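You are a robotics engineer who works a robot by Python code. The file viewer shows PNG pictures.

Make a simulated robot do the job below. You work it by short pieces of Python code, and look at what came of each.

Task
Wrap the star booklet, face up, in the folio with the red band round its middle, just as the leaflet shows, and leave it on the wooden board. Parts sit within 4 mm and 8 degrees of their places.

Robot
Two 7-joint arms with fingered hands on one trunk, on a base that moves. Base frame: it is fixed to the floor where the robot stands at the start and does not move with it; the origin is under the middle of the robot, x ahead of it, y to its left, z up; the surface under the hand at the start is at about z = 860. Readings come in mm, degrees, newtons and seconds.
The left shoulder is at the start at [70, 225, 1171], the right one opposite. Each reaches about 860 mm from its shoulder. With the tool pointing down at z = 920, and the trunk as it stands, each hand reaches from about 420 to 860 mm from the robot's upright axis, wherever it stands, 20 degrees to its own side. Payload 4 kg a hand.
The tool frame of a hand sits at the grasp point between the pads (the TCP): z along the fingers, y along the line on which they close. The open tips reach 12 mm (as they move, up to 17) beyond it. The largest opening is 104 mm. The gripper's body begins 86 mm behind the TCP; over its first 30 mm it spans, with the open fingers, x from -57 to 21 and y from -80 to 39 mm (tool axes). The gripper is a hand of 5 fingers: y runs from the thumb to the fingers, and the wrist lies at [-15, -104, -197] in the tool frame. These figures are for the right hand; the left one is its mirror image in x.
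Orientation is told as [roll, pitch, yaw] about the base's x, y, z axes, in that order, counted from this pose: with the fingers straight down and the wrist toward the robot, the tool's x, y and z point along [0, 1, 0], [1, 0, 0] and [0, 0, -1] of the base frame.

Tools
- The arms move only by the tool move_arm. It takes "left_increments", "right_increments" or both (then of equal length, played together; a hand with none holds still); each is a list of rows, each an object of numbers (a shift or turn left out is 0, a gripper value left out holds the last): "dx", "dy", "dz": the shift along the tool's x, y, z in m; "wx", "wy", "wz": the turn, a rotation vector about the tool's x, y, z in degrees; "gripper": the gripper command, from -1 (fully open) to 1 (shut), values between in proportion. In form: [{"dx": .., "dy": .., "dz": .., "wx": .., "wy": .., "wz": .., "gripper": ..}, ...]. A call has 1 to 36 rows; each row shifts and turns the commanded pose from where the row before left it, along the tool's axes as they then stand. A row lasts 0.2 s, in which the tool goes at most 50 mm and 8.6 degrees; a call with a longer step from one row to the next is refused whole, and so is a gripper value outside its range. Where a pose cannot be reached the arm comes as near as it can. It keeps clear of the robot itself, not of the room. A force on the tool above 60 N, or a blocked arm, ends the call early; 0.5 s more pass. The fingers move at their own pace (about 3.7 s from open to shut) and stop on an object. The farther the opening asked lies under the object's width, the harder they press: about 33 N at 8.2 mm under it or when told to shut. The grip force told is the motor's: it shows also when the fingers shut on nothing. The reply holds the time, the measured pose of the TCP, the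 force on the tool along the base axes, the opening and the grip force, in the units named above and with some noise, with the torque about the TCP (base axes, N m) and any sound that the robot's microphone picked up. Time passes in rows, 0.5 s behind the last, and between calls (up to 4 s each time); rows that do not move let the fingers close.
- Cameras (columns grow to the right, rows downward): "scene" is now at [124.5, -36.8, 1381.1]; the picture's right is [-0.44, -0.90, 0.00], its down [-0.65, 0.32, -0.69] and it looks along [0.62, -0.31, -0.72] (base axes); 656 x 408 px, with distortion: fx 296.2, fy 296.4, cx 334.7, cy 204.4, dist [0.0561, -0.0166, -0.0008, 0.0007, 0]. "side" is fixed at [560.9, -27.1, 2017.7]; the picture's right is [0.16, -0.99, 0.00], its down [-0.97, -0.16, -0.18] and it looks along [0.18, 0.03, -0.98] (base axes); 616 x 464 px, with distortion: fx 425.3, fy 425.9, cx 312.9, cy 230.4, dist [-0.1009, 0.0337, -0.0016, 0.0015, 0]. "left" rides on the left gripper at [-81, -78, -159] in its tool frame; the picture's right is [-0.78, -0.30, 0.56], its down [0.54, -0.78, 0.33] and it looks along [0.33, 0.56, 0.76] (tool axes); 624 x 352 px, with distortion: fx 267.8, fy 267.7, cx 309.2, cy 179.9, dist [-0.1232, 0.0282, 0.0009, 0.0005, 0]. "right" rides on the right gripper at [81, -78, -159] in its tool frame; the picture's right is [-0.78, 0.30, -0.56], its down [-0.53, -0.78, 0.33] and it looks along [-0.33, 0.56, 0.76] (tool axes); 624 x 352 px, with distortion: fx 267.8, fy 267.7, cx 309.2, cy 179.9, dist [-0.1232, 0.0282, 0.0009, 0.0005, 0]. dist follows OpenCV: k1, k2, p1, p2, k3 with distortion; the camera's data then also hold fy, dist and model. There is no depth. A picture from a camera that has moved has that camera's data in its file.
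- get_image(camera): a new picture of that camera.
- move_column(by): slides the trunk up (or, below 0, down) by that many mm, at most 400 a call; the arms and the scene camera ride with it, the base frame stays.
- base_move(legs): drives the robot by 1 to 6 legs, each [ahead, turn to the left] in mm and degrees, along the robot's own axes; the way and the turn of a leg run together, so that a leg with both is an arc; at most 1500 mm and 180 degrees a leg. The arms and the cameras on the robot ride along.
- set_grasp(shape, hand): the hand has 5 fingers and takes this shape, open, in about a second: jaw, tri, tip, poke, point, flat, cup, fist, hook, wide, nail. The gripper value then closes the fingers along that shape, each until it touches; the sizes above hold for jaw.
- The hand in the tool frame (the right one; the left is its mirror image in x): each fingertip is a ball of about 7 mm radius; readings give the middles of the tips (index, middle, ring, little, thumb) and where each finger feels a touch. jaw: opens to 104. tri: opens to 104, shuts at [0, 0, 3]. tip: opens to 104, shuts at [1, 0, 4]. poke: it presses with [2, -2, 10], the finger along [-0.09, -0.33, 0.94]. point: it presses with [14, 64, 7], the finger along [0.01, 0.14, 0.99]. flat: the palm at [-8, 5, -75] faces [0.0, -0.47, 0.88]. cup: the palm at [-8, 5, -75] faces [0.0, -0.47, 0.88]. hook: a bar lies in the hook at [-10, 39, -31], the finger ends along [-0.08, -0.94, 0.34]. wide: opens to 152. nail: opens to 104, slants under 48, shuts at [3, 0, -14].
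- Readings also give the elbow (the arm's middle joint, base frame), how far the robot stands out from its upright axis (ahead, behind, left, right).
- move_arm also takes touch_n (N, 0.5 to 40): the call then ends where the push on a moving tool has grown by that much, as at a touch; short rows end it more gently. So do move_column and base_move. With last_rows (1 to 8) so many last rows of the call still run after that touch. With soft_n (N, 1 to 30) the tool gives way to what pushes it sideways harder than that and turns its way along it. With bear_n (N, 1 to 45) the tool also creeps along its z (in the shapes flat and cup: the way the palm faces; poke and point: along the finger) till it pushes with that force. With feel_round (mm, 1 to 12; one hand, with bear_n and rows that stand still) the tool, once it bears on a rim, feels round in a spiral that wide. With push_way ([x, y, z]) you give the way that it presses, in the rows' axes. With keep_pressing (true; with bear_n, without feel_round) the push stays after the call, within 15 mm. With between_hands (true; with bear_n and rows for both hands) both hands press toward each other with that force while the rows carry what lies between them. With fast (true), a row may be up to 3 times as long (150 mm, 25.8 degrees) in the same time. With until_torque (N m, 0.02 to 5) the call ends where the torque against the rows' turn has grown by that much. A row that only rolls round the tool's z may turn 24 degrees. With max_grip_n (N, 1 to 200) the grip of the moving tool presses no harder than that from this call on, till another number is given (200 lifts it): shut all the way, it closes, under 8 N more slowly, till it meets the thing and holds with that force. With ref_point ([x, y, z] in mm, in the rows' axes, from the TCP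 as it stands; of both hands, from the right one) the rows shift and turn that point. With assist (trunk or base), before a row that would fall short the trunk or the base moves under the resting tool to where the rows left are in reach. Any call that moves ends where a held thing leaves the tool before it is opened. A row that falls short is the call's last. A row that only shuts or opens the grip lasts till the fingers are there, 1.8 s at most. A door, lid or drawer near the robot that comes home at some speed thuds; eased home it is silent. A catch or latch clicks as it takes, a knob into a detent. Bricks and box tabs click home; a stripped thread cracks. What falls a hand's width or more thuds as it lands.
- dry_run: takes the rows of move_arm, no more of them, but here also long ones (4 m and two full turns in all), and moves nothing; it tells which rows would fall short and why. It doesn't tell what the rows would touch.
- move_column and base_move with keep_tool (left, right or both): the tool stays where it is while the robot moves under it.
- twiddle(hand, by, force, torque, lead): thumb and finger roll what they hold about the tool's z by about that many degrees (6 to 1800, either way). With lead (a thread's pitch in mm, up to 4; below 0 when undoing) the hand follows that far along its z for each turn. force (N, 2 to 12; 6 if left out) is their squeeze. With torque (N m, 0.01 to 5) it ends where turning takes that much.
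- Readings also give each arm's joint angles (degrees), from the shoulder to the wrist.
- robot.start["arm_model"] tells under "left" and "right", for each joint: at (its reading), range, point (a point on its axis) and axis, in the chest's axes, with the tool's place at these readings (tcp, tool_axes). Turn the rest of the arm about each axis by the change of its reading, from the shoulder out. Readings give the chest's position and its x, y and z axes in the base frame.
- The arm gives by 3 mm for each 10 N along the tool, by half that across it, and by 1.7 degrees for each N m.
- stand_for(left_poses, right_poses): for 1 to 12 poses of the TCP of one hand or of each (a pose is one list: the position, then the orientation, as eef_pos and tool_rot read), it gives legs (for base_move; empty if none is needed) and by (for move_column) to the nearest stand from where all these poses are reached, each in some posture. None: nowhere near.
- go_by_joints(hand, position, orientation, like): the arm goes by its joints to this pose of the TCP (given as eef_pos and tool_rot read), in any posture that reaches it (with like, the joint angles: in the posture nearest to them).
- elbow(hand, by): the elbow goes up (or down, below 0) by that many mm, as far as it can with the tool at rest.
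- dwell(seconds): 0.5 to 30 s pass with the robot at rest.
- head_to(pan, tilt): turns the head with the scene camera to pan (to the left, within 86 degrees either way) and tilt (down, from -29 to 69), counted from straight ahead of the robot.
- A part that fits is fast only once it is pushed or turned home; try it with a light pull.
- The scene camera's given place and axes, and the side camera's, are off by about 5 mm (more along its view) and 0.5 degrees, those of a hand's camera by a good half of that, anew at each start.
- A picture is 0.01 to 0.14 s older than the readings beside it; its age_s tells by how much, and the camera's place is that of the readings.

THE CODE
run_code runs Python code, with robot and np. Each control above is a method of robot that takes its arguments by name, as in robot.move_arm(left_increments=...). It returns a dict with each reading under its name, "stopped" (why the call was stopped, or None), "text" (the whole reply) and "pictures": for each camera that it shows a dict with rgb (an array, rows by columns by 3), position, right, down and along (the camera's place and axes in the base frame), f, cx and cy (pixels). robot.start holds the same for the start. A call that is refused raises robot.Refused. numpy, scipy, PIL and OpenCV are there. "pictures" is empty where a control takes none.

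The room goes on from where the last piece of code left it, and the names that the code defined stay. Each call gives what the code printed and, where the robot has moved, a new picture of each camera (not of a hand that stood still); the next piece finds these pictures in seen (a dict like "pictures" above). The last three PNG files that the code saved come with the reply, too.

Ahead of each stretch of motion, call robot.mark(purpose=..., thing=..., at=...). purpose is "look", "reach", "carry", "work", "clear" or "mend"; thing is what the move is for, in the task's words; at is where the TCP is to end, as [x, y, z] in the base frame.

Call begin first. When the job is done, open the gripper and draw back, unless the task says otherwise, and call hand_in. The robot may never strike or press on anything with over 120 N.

Request:
begin()

```text
The code runs in /workdir/runs/start0.
time_s: 0.0
left_eef_pos: [603.3, 97.5, 1090.5]
left_tool_rot: [0.0, 0.1, 0.1]
left_ft_force: [0.8, -0.8, -0.1]
left_ft_torque: [-0.02, -0.02, -0.01]
left_grip_width: 103.4
left_grip_force: 0.0
left_shape: jaw
left_fingertips: [[-6.6, 57.9, 3.2], [11.1, 58.4, 4.3], [28.2, 60.2, 0.2], [43.2, 56.7, -20.1], [0.4, -59.2, 1.8]]
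left_joint angles: [100.7, 31.7, -83.9, 96.0, 67.0, -84.5, 64.3]
left_elbow: [355.8, 383.1, 1228.1]
right_eef_pos: [488.8, -280.5, 1112.1]
right_tool_rot: [0.0, 0.0, 0.0]
right_ft_force: [0.0, -0.7, 0.6]
right_ft_torque: [0.02, 0.0, 0.03]
right_grip_width: 103.5
right_grip_force: 0.1
right_shape: jaw
right_fingertips: [[5.9, 57.3, 2.6], [-11.2, 58.5, 3.8], [-28.4, 59.0, 0.3], [-43.8, 56.9, -18.9], [0.5, -59.1, 1.9]]
right_joint angles: [67.9, 57.6, -33.8, 121.1, -113.3, 104.9, -134.3]
right_elbow: [247.2, -497.2, 1112.3]
trunk travel left (down, up): [-666.0, 274.0]
robot x, y, heading: [1.8, -2.0, 0.1]
stands out: [679.0, 270.0, 449.0, 578.0]
chest position: [1.7, -1.4, 1170.6]
chest axes: [[1.0, 0.0, -0.0002], [0.0, 1.0, 0.0001], [0.0002, -0.0001, 1.0]]
head pan, tilt: [-26.3, 46.1]
at 0 s; pictures: scene, right, left, side
```

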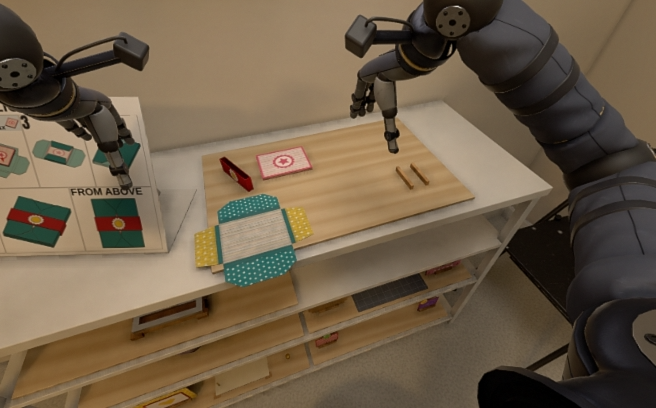

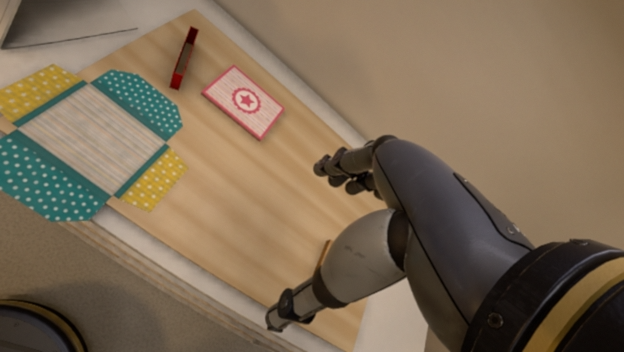

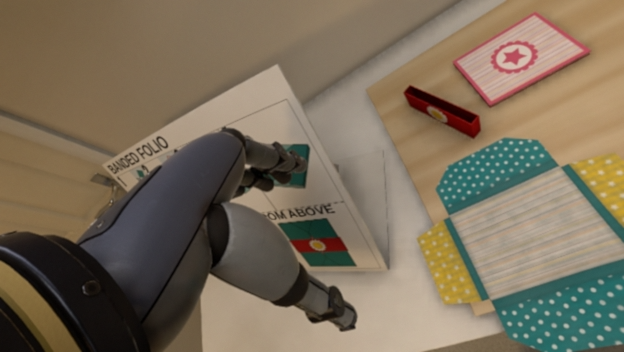

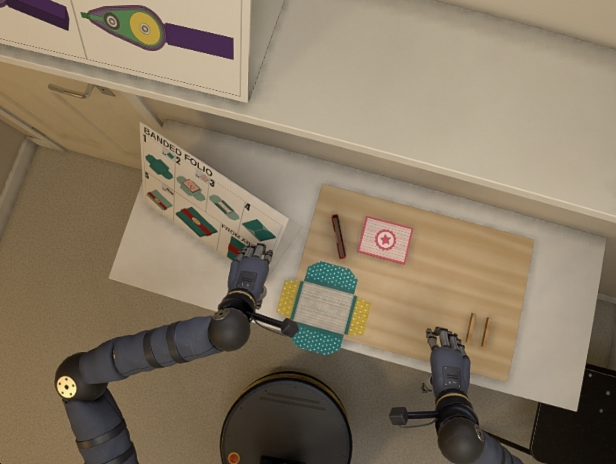

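```python
from PIL import Image
import cv2, json
P=robot.start['pictures']
print(robot.start.keys())
for k,v in P.items():
    print(k,{a:(b if a!='rgb' else b.shape) for a,b in v.items()})
def crop(p,box,s,name):
    im=Image.fromarray(p['rgb']).crop(box)
    im=im.resize((int(im.width*s),int(im.height*s)),Image.LANCZOS); im.save(name)
crop(P['side'],(125,110,305,280),6,'a.png')
crop(P['scene'],(0,90,200,270),5,'b.png')
crop(P['side'],(265,175,545,385),4,'c.png')
print(robot.start['arm_model'])
```

```text
dict_keys(['stopped', 'text', 'time_s', 'left_eef_pos', 'left_tool_rot', 'left_ft_force', 'left_ft_torque', 'left_grip_width', 'left_grip_force', 'left_shape', 'left_fingertips', 'left_joint angles', 'left_elbow', 'right_eef_pos', 'right_tool_rot', 'right_ft_force', 'right_ft_torque', 'right_grip_width', 'right_grip_force', 'right_shape', 'right_fingertips', 'right_joint angles', 'right_elbow', 'trunk travel left (down, up)', 'robot x, y, heading', 'stands out', 'chest position', 'chest axes', 'head pan, tilt', 'pictures', 'arm_model'])
scene {'position': array([ 124.5,  -36.8, 1381.1]), 'right': array([-0.4429, -0.8966,  0.    ]), 'down': array([-0.6465,  0.3193, -0.6929]), 'along': array([ 0.6212, -0.3069, -0.721 ]), 'f': 296.2, 'cx': 334.7, 'cy': 204.4, 'fy': 296.4, 'dist': array([ 0.0561, -0.0166, -0.0008,  0.0007,  0.    ]), 'model': 'radial', 'age_s': 0.052, 'rgb': (408, 656, 3)}
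right {'position': array([ 410.7, -198.4, 1269.3]), 'right': array([ 0.2949, -0.7763,  0.5572]), 'down': array([-0.7766, -0.5344, -0.3336]), 'along': array([ 0.5567, -0.3343, -0.7605]), 'f': 267.8, 'cx': 309.2, 'cy': 179.9, 'fy': 267.7, 'dist': array([-0.1232,  0.0282,  0.0009,  0.0005,  0.    ]), 'model': 'radial', 'age_s': 0.042, 'rgb': (352, 624, 3)}
left {'position': array([ 525.4,   14. , 1250.5]), 'right': array([-0.2952, -0.7762, -0.5571]), 'down': array([-0.7773,  0.5342, -0.3324]), 'along': array([ 0.5557,  0.3349, -0.761 ]), 'f': 267.8, 'cx': 309.2, 'cy': 179.9, 'fy': 267.7, 'dist': array([-0.1232,  0.0282,  0.0009,  0.0005,  0.    ]), 'model': 'radial', 'age_s': 0.025, 'rgb': (352, 624, 3)}
side {'position': array([ 560.9,  -27.1, 2017.7]), 'right': array([ 0.1614, -0.9869,  0.    ]), 'down': array([-0.9712, -0.1589, -0.1775]), 'along': array([ 0.1752,  0.0287, -0.9841]), 'f': 425.3, 'cx': 312.9, 'cy': 230.4, 'fy': 425.9, 'dist': array([-0.1009,  0.0337, -0.0016,  0.0015,  0.    ]), 'model': 'radial', 'age_s': 0.114, 'rgb': (464, 616, 3)}
{'left': {'at': [100.74, 31.68, -83.88, 95.98, 67.02, -84.55, 64.27], 'range': [[-66.0, 170.0], [-23.0, 147.0], [-147.0, 147.0], [2.0, 144.0], [-164.0, 164.0], [-115.0, 115.0], [-172.0, 172.0]], 'point': [[69.8, 155.1, 0.1], [69.8, 225.1, 0.1], [152.5, 277.1, 15.8], [355.5, 381.5, 56.5], [413.2, 301.3, 78.4], [498.2, 112.3, 117.2], [531.3, 112.4, 73.3]], 'axis': [[0.0, -1.0, 0.0001], [-0.1865, 0.0001, 0.9824], [-0.836, -0.5252, -0.1587], [0.2405, -0.0907, -0.9664], [-0.4033, 0.8963, -0.1845], [-0.7189, -0.4351, -0.542], [-0.6018, -0.0004, 0.7986]], 'slides': [False, False, False, False, False, False, False], 'tcp': [602.7, 97.4, -80.0], 'tool_axes': [[-0.0012, 1.0, -0.0003], [1.0, 0.0012, 0.0], [0.0, -0.0003, -1.0]]}, 'right':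 {'at': [67.86, 57.59, -33.81, 121.08, -113.3, 104.92, -134.33], 'range': [[-66.0, 170.0], [-23.0, 147.0], [-147.0, 147.0], [2.0, 144.0], [-164.0, 164.0], [-115.0, 115.0], [-172.0, 172.0]], 'point': [[69.8, -154.9, 0.1], [69.8, -224.9, 0.1], [118.9, -308.5, -19.9], [248.6, -497.5, -54.7], [303.0, -440.3, 8.7], [384.0, -294.6, 137.6], [417.1, -294.6, 93.7]], 'axis': [[0.0, -1.0, 0.0001], [-0.3767, -0.0001, -0.9263], [0.4965, -0.8442, -0.2019], [-0.4401, -0.4453, 0.7797], [0.3844, 0.6913, 0.6118], [-0.5712, 0.6987, -0.4307], [0.6019, -0.0003, -0.7986]], 'slides': [False, False, False, False, False, False, False], 'tcp': [488.4, -279.7, -59.6], 'tool_axes': [[0.0001, 1.0, -0.0003], [1.0, -0.0001, 0.0001], [0.0001, -0.0003, -1.0]]}}
at 0 s; pictures: a.png, b.png, c.png
```

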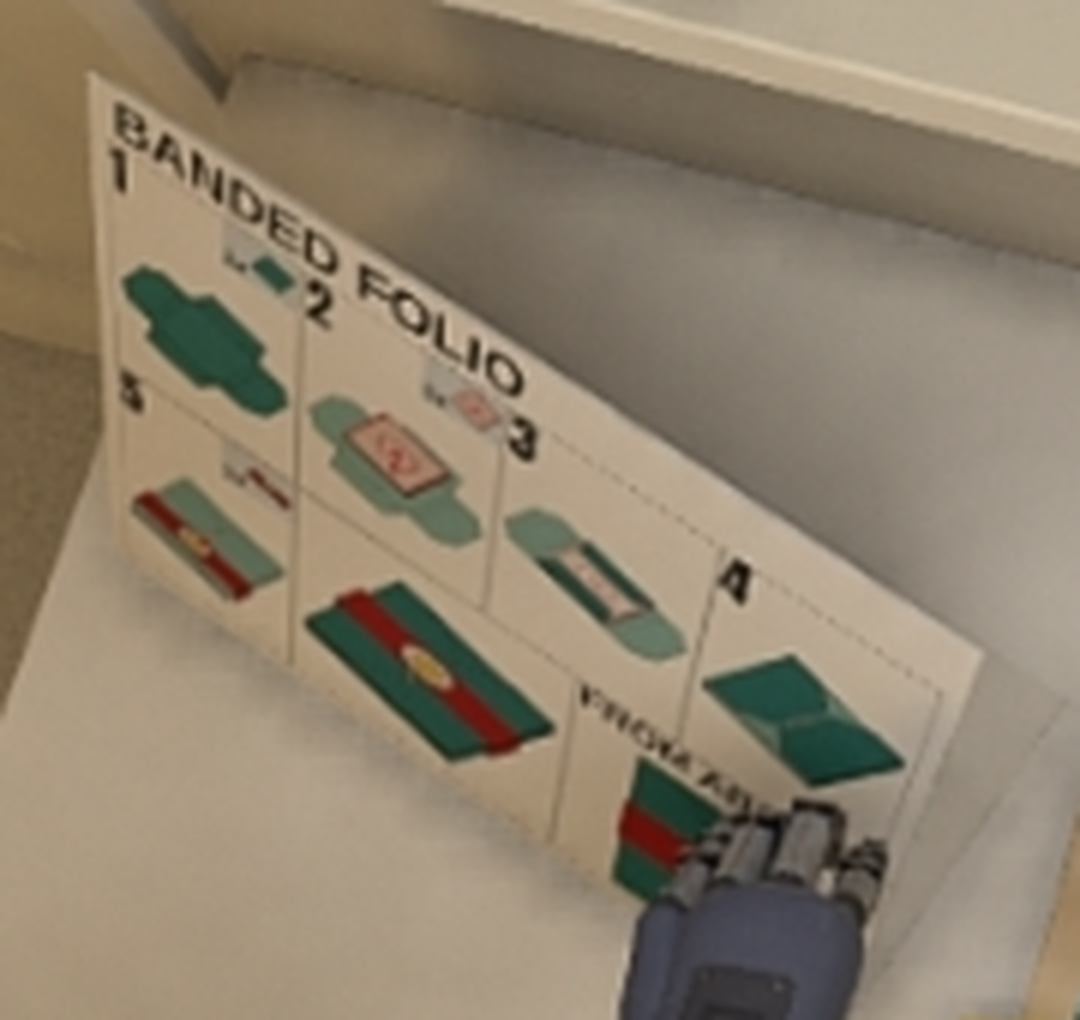

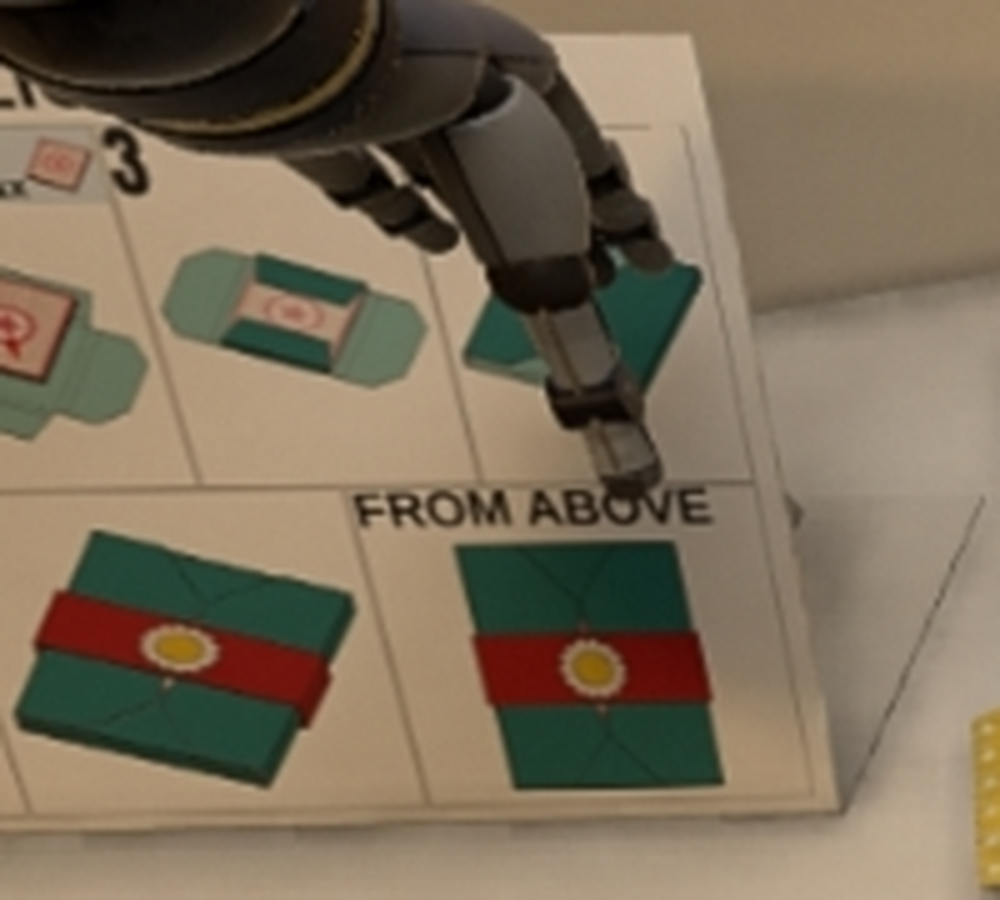

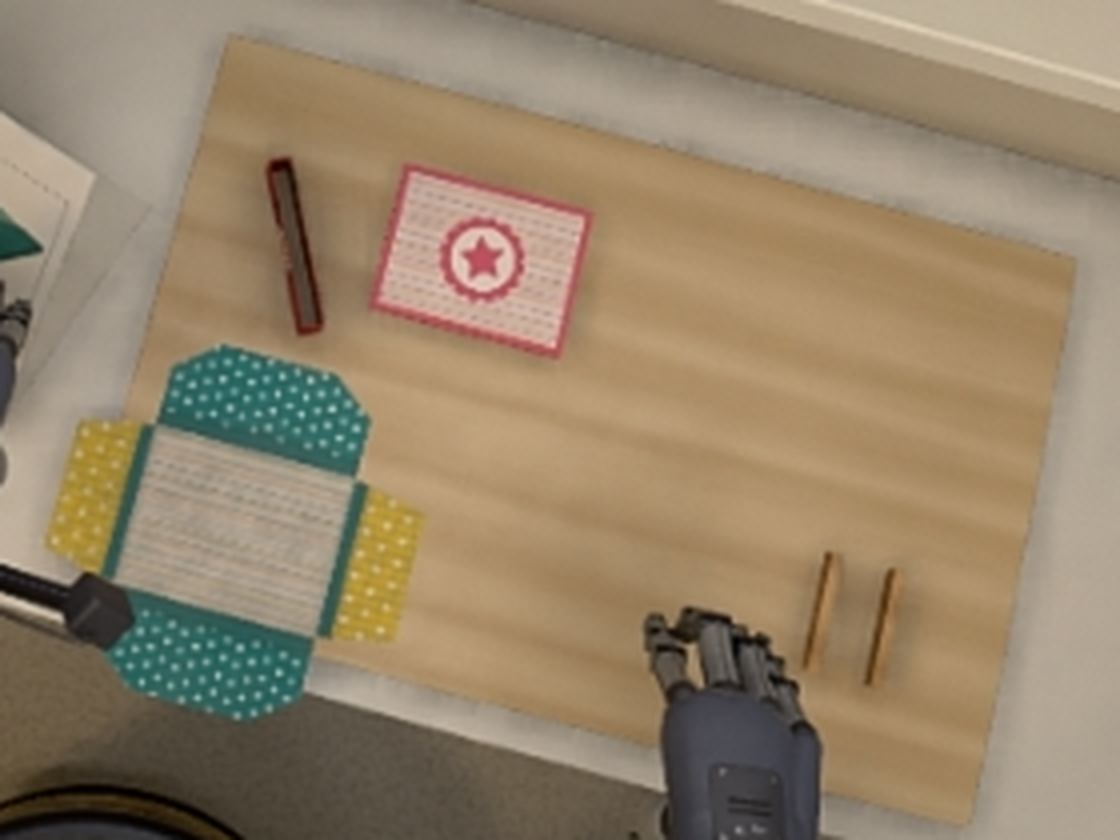

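```python
crop(P['left'],(380,0,624,200),5,'a.png')
crop(P['right'],(0,0,320,240),4,'b.png')
crop(P['scene'],(180,130,340,300),6,'c.png')
```

```text
at 0 s; pictures: a.png, b.png, c.png
```

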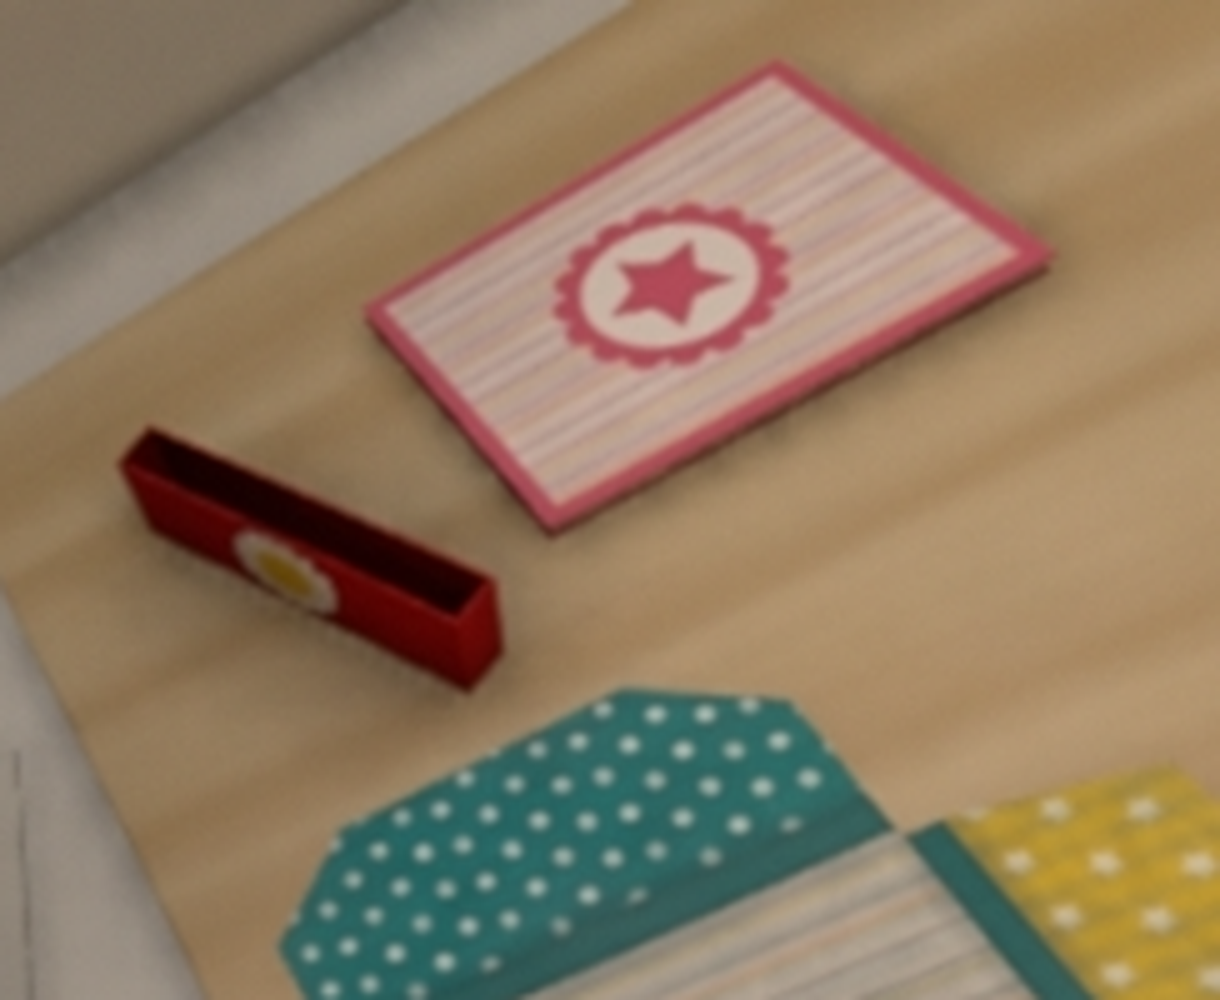

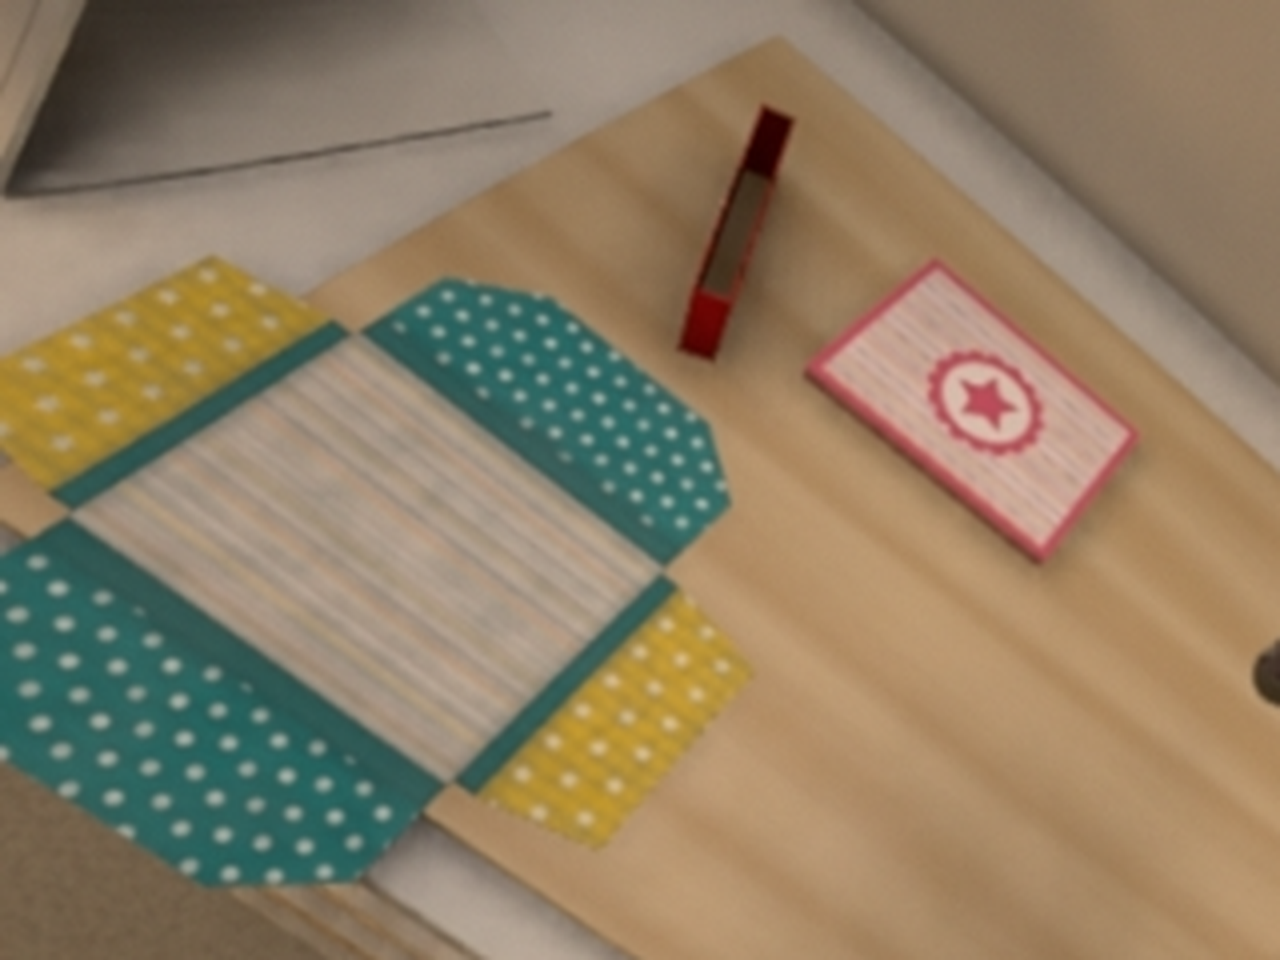

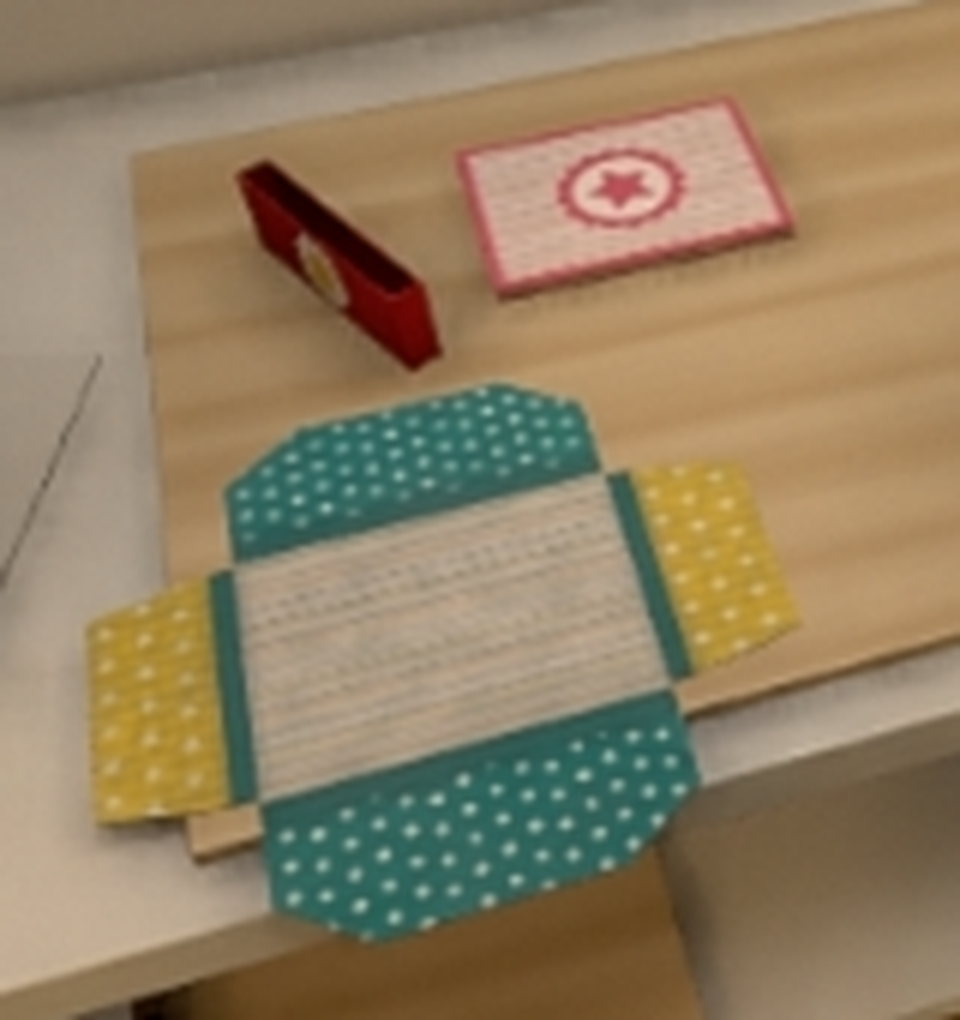

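```python
def K(p): return np.array([[p['f'],0,p['cx']],[0,p['fy'],p['cy']],[0,0,1.]])
def Rm(p): return np.array([p['right'],p['down'],p['along']])
def ray(p,uv):
    n=cv2.undistortPointsIter(np.array([[uv]],float),K(p),np.array(p['dist'],float),None,None,(3,50,1e-9))[0,0]
    d=Rm(p).T@np.array([n[0],n[1],1]); return np.array(p['position'],float),d/np.linalg.norm(d)
def onz(p,uv,z):
    o,d=ray(p,uv); return o+d*(z-o[2])/d[2]
def proj(p,X):
    X=np.atleast_2d(np.array(X,float)); c=(X-p['position'])@Rm(p).T
    return cv2.projectPoints(c,np.zeros(3),np.zeros(3),K(p),np.array(p['dist'],float))[0][:,0]
def tri(obs):
    A=np.zeros((3,3));b=np.zeros(3)
    for p,uv in obs:
        o,d=ray(p,uv);M=np.eye(3)-np.outer(d,d);A+=M;b+=M@o
    X=np.linalg.solve(A,b)
    return X,[np.round(proj(p,X)[0]-uv,1) for p,uv in obs]
def avg(cam,n=8):
    ps=[robot.get_image(camera=cam)['pictures'][cam] for i in range(n)]
    p=dict(ps[-1]); p['rgb']=np.mean([q['rgb'].astype(float) for q in ps],0).round().astype(np.uint8)
    p['position']=np.mean([q['position'] for q in ps],0)
    for k in ('right','down','along'): p[k]=np.mean([q[k] for q in ps],0)
    return p
np.set_printoptions(precision=1,suppress=True)
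A0={c:avg(c,4) for c in ('scene','side','left','right')}
crop(A0['scene'],(380,150,450,200),14,'a.png')
crop(A0['side'],(450,300,510,360),14,'b.png')
crop(A0['right'],(290,220,370,300),10,'c.png')
print(robot.get_image(camera='side')['text'])
```

```text
taken
at 0 s; pictures: a.png, b.png, c.png
```

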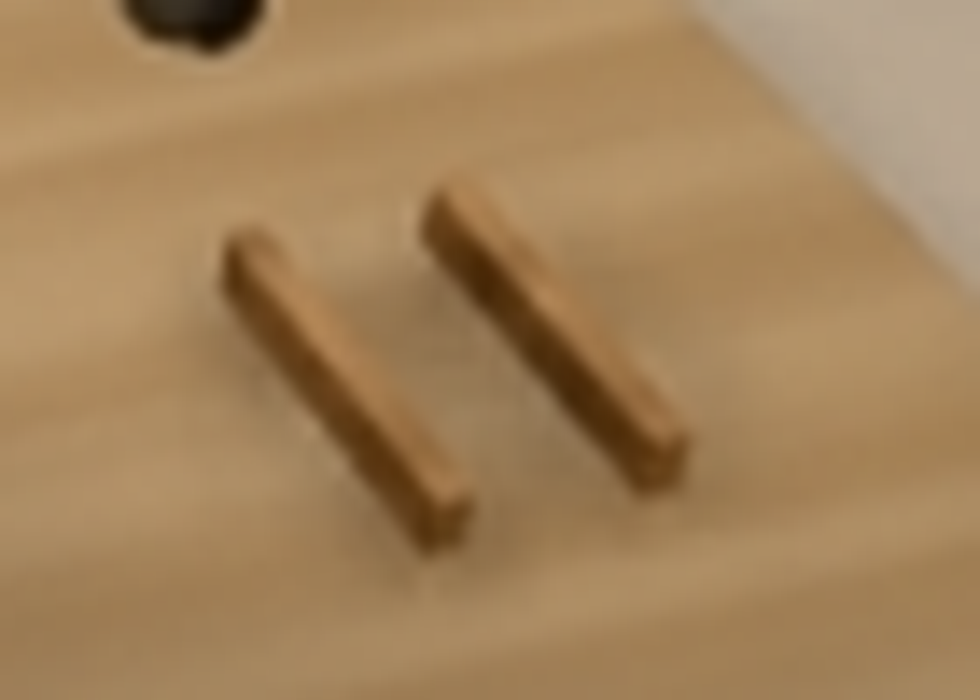

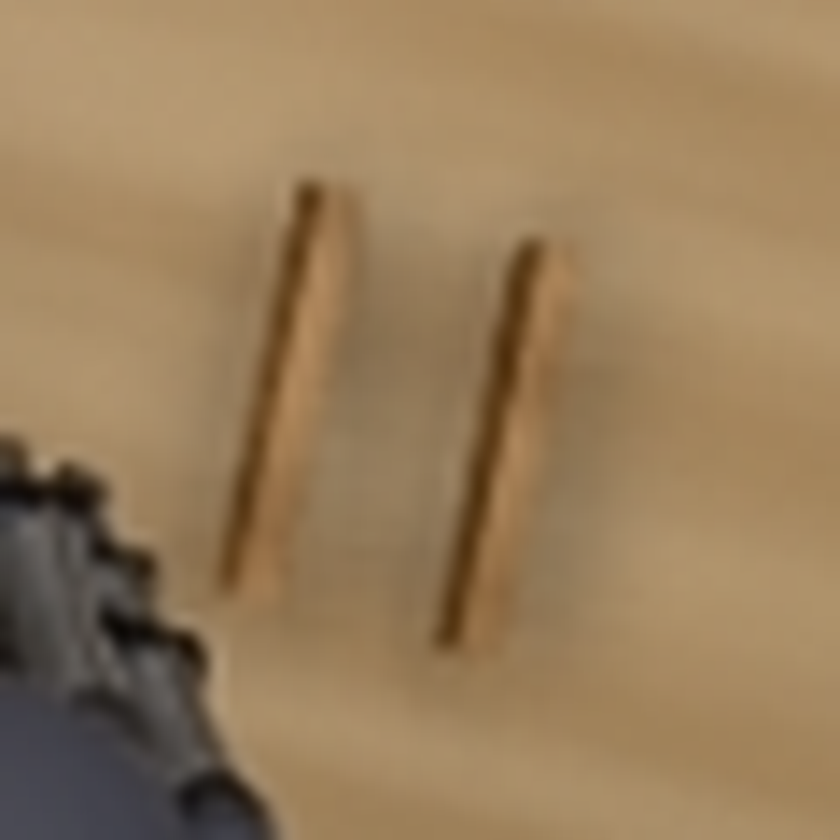

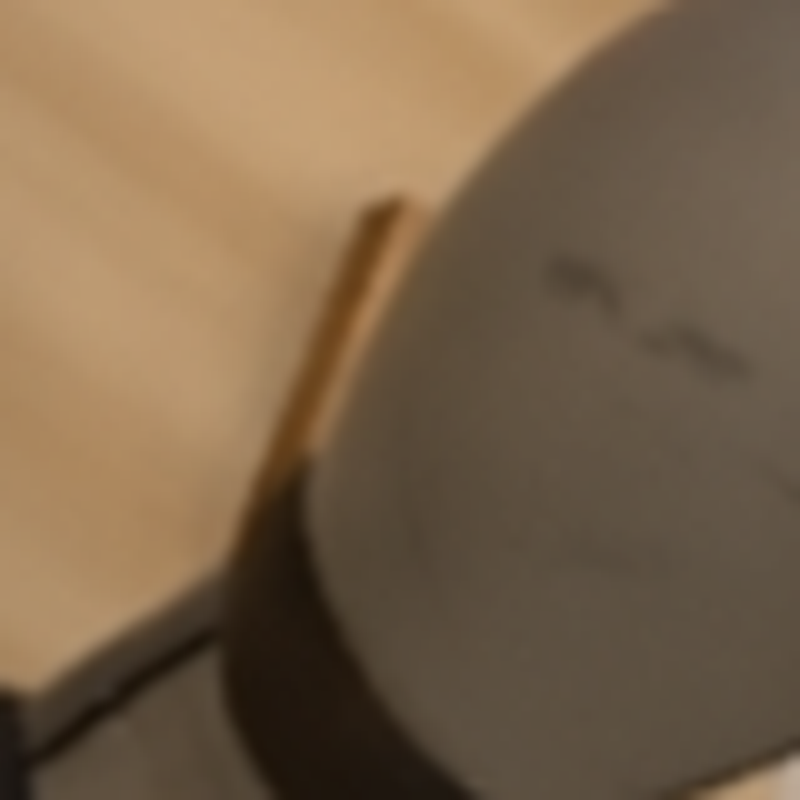

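```python
def px(o,s,X): return np.array([o[0]+X[0]/s-0.5,o[1]+X[1]/s-0.5])
L=lambda *X:(A0['left'],px((380,0),5,X))
R_=lambda *X:(A0['right'],px((0,0),4,X))
S=lambda *X:(A0['scene'],px((180,130),6,X))
D=lambda *X:(A0['side'],px((265,175),4,X))
pts={
'bk FL':[L(366,312),R_(936,258),S(457,152),D(405,163)],
'bk FR':[L(778,59),R_(1141,433),S(733,95),D(595,211)],
'bk NR':[L(1057,255),R_(1043,553),S(795,226),D(560,358)],
'bk NL':[L(553,527),R_(806,367),S(500,290),D(370,308)],
'fo FL':[R_(355,333),S(235,567),D(157,425)],
'fo FR':[L(900,833),R_(664,570),S(605,472),D(357,478)],
'fo NR':[R_(450,780),S(675,683),D(316,637)],
'fo NL':[R_(72,513),S(259,803)],
'band top FL':[L(120,462),R_(764,104),S(238,174),D(266,161)],
'band top FR':[L(150,428),R_(795,118),S(267,158),D(290,156)],
'band top NR':[L(496,579),R_(728,297),S(421,282),D(324,330)],
'band top NL':[L(460,617),R_(695,289),S(392,296),D(299,335)],
'band bot NL':[L(470,692),R_(680,349),S(415,371)],
'band bot NR':[L(504,652),R_(714,360),S(442,352)],
'board FL':[R_(778,35),S(132,157),D(230,35)],
'farflap tipL':[L(338,830),R_(548,297),S(300,428),D(222,345)],
'farflap tipR':[L(625,686),R_(710,422),S(498,380),D(333,373)],
'farflap shL':[L(278,945),R_(447,276),S(224,490),D(172,368)],
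'farflap shR':[L(790,699),R_(732,503),S(583,402),D(371,417)],
'rflap F':[L(1170,764),R_(754,671),S(742,459),D(425,513)],
'rflap N':[R_(603,852),S(802,622),D(393,642)],
'lflap F':[R_(213,254),S(85,622),D(80,421)],
'lflap N':[S(97,826),D(46,548)],
'nflap tipR':[R_(208,886),S(625,868),D(245,720)],
'nflap shR':[R_(360,880),S(701,778),D(302,697)],
'nflap tipL':[S(368,942),D(130,690)],
}
X3={}
for k,o in pts.items():
    X,e=tri(o);X3[k]=X;print(k,X,[list(map(float,a)) for a in e])
```

```text
bk FL [ 829.  -132.6  876.1] [[1.4, -0.0], [1.2, -0.1], [-2.0, 0.7], [0.8, 0.2]]
bk FR [ 816.8 -265.6  876.2] [[1.2, 1.0], [1.7, 0.4], [-1.8, 0.3], [0.5, 0.2]]
bk NR [ 712.5 -253.7  877.6] [[0.3, 1.2], [1.6, 1.5], [-1.9, -0.3], [0.4, 0.2]]
bk NL [ 725.8 -122.5  876.6] [[1.5, 0.5], [1.7, -0.2], [-1.9, 0.6], [0.6, 0.2]]
fo FL [623.8   7.5 870.7] [[2.0, -0.4], [-1.1, 0.6], [0.2, 0.7]]
fo FR [ 610.5 -130.7  869.7] [[0.0, -0.0], [1.8, -0.1], [-1.2, 0.5], [0.3, 0.7]]
fo NR [ 502.8 -119.3  870.3] [[1.8, 0.3], [-1.5, 0.3], [0.3, 0.7]]
fo NL [514.7  17.8 873.8] [[-0.0, -0.0], [0.0, 0.0]]
band top FL [808.  -38.4 909.5] [[1.7, 0.6], [1.2, -0.7], [-2.1, 0.6], [1.1, 0.1]]
band top FR [813.4 -52.2 909.3] [[1.6, -0.0], [1.6, -0.5], [-1.9, 0.8], [0.5, 0.2]]
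band top NR [701.9 -90.6 913.2] [[2.0, 0.8], [1.7, 0.3], [-1.6, 0.2], [0.1, -0.1]]
band top NL [697.1 -77.6 913.2] [[2.4, 1.6], [0.9, -1.1], [-1.7, 0.6], [1.2, -0.3]]
band bot NL [700.  -78.5 870. ] [[1.9, 0.2], [1.6, -0.0], [-1.5, 0.5]]
band bot NR [703.9 -91.7 871.9] [[1.8, 0.2], [1.5, -0.1], [-1.4, 0.5]]
board FL [900.4   1.2 868.8] [[1.7, 0.1], [-1.5, 0.7], [0.5, 0.6]]
farflap tipL [685.4 -27.5 870.7] [[1.9, 0.0], [1.9, -0.8], [-2.0, 1.0], [0.5, 0.3]]
farflap tipR [ 677.9 -106.7  871.1] [[-0.1, 0.7], [1.4, -0.5], [-1.7, 0.7], [1.3, 0.7]]
farflap shL [665.4   4.  870.7] [[1.7, 0.1], [0.9, -0.5], [-1.3, 0.6], [0.3, -0.1]]
farflap shR [ 652.4 -134.7  869.3] [[0.0, 0.4], [2.0, -0.1], [-1.6, 0.6], [0.6, 0.7]]
rflap F [ 594.6 -180.2  869.3] [[-0.0, 0.6], [2.1, 0.2], [-1.9, 0.4], [0.7, 0.8]]
rflap N [ 507.7 -171.   869.3] [[1.0, -0.7], [-1.0, 0.5], [0.6, 0.7]]
lflap F [618.6  58.8 872.4] [[1.3, -1.0], [-0.5, 0.7], [0.3, 0.4]]
lflap N [532.9  67.6 869.4] [[-0.3, 0.1], [0.2, -0.0]]
nflap tipR [442.2 -81.4 866. ] [[1.0, -1.0], [-0.4, 0.4], [0.2, 0.5]]
nflap shR [ 463.  -115.4  867.7] [[1.3, -0.2], [-0.6, 0.1], [0.0, 0.5]]
nflap tipL [450.7  -2.1 870.9] [[0.2, -0.1], [-0.2, -0.0]]
at 0 s; pictures: none, as the robot has not moved
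```

```python
robot.mark(purpose="look",thing="leaflet",at=[488.8,-280.5,1112.1])
r=robot.head_to(pan=0,tilt=46)
print(r['text'])
A1={'scene':avg('scene',8),'side':avg('side',8)}
crop(A1['scene'],(120,40,340,240),5,'a.png')
# rectify leaflet from side
src=np.float32([px((125,110),6,a) for a in [(90,72),(982,655),(857,1040),(112,565)]])
crop(A1['side'],(135,135,285,255),8,'b.png')
```

```text
time_s: 1.3
left_eef_pos: [603.3, 97.4, 1090.5]
left_tool_rot: [0.0, 0.1, 0.1]
left_ft_force: [0.7, 0.9, 0.4]
left_ft_torque: [-0.02, -0.01, 0.03]
left_grip_width: 103.4
left_grip_force: 0.1
left_shape: jaw
left_fingertips: [[-6.6, 57.9, 3.2], [11.1, 58.4, 4.3], [28.2, 60.2, 0.2], [43.2, 56.7, -20.1], [0.4, -59.2, 1.8]]
left_joint angles: [100.7, 31.7, -83.9, 96.0, 67.0, -84.6, 64.3]
left_elbow: [355.8, 383.1, 1228.1]
right_eef_pos: [488.8, -280.5, 1112.1]
right_tool_rot: [0.0, 0.0, 0.0]
right_ft_force: [0.4, -0.1, -0.7]
right_ft_torque: [0.01, -0.02, 0.03]
right_grip_width: 103.5
right_grip_force: 0.1
right_shape: jaw
right_fingertips: [[5.9, 57.3, 2.6], [-11.2, 58.5, 3.8], [-28.4, 59.0, 0.3], [-43.8, 56.9, -18.9], [0.5, -59.1, 1.9]]
right_joint angles: [67.9, 57.6, -33.8, 121.1, -113.3, 104.9, -134.3]
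right_elbow: [247.2, -497.2, 1112.3]
trunk travel left (down, up): [-666.0, 274.0]
robot x, y, heading: [1.8, -2.0, 0.1]
stands out: [679.0, 270.0, 449.0, 578.0]
chest position: [1.7, -1.4, 1170.6]
chest axes: [[1.0, 0.0, -0.0002], [0.0, 1.0, 0.0001], [0.0002, -0.0001, 1.0]]
head pan, tilt: [-0.1, 45.9]
at 1 s; pictures: scene, side, a.png, b.png
```

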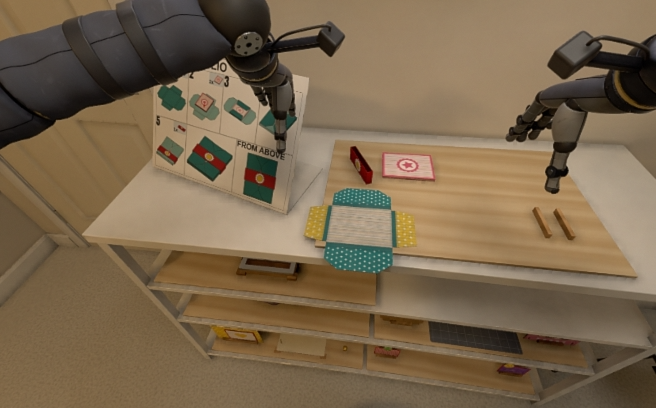

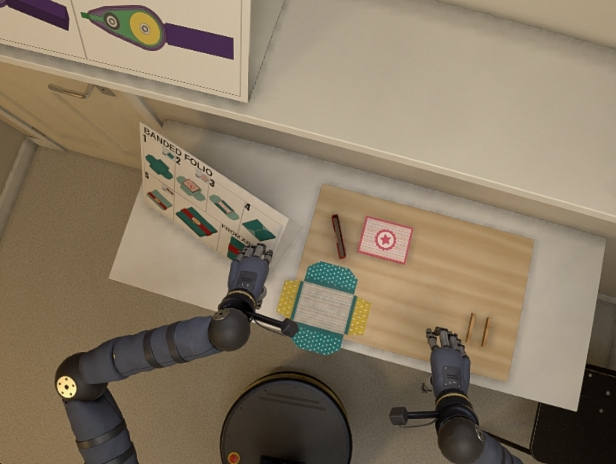

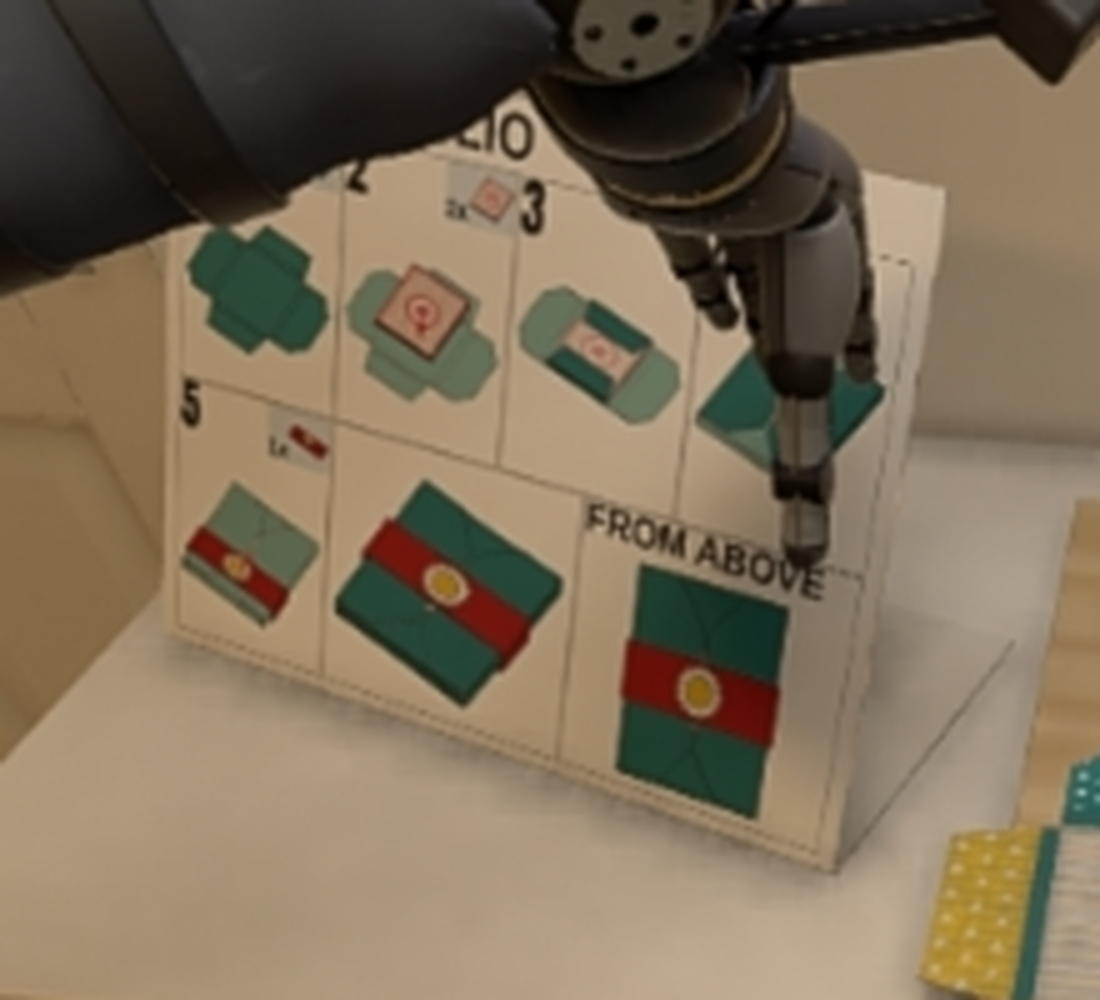

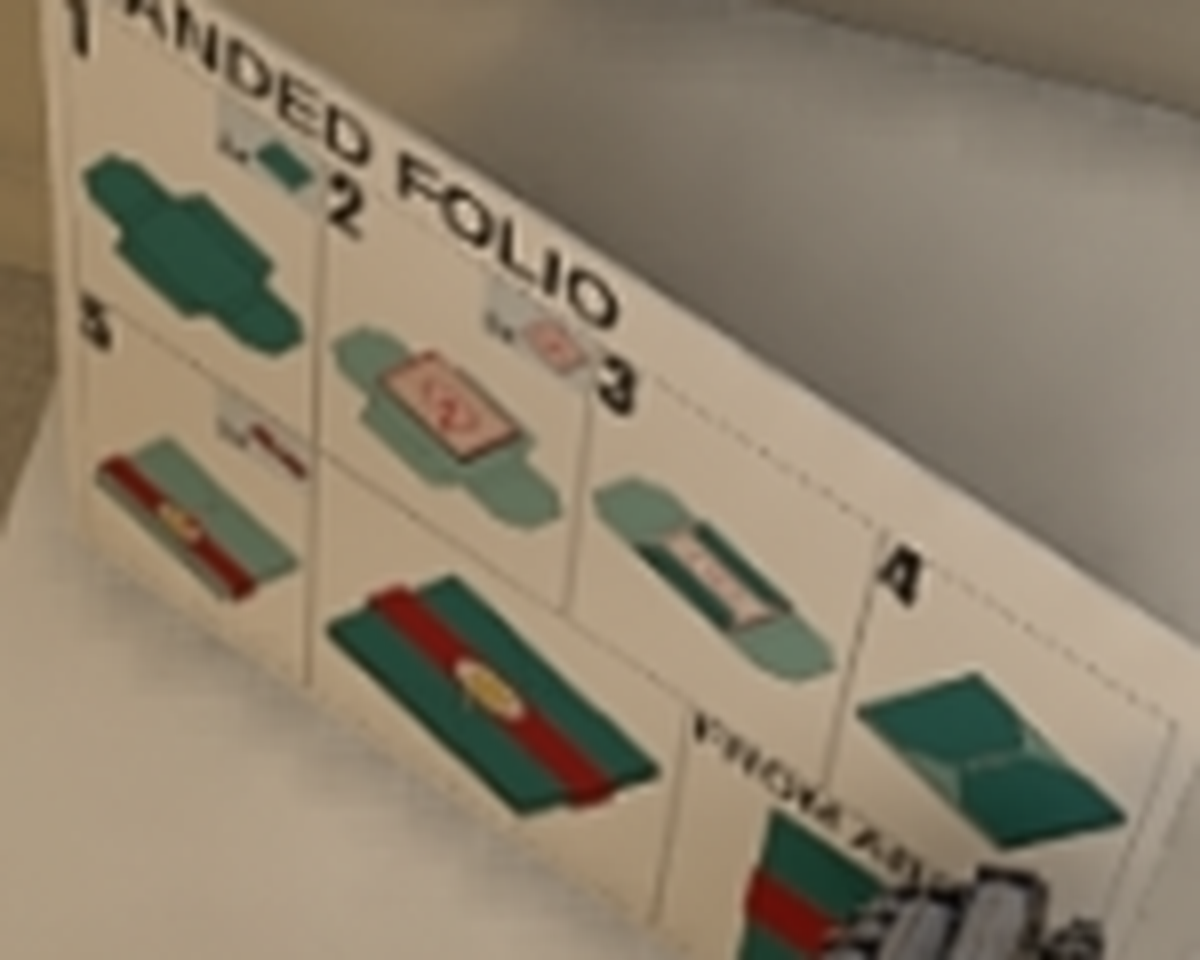

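```python
crop(A0['left'],(410,200,560,352),7,'a.png')
crop(A1['scene'],(520,195,590,250),14,'b.png')
crop(A1['scene'],(295,135,445,280),7,'c.png')
```

```text
at 1 s; pictures: a.png, b.png, c.png
```

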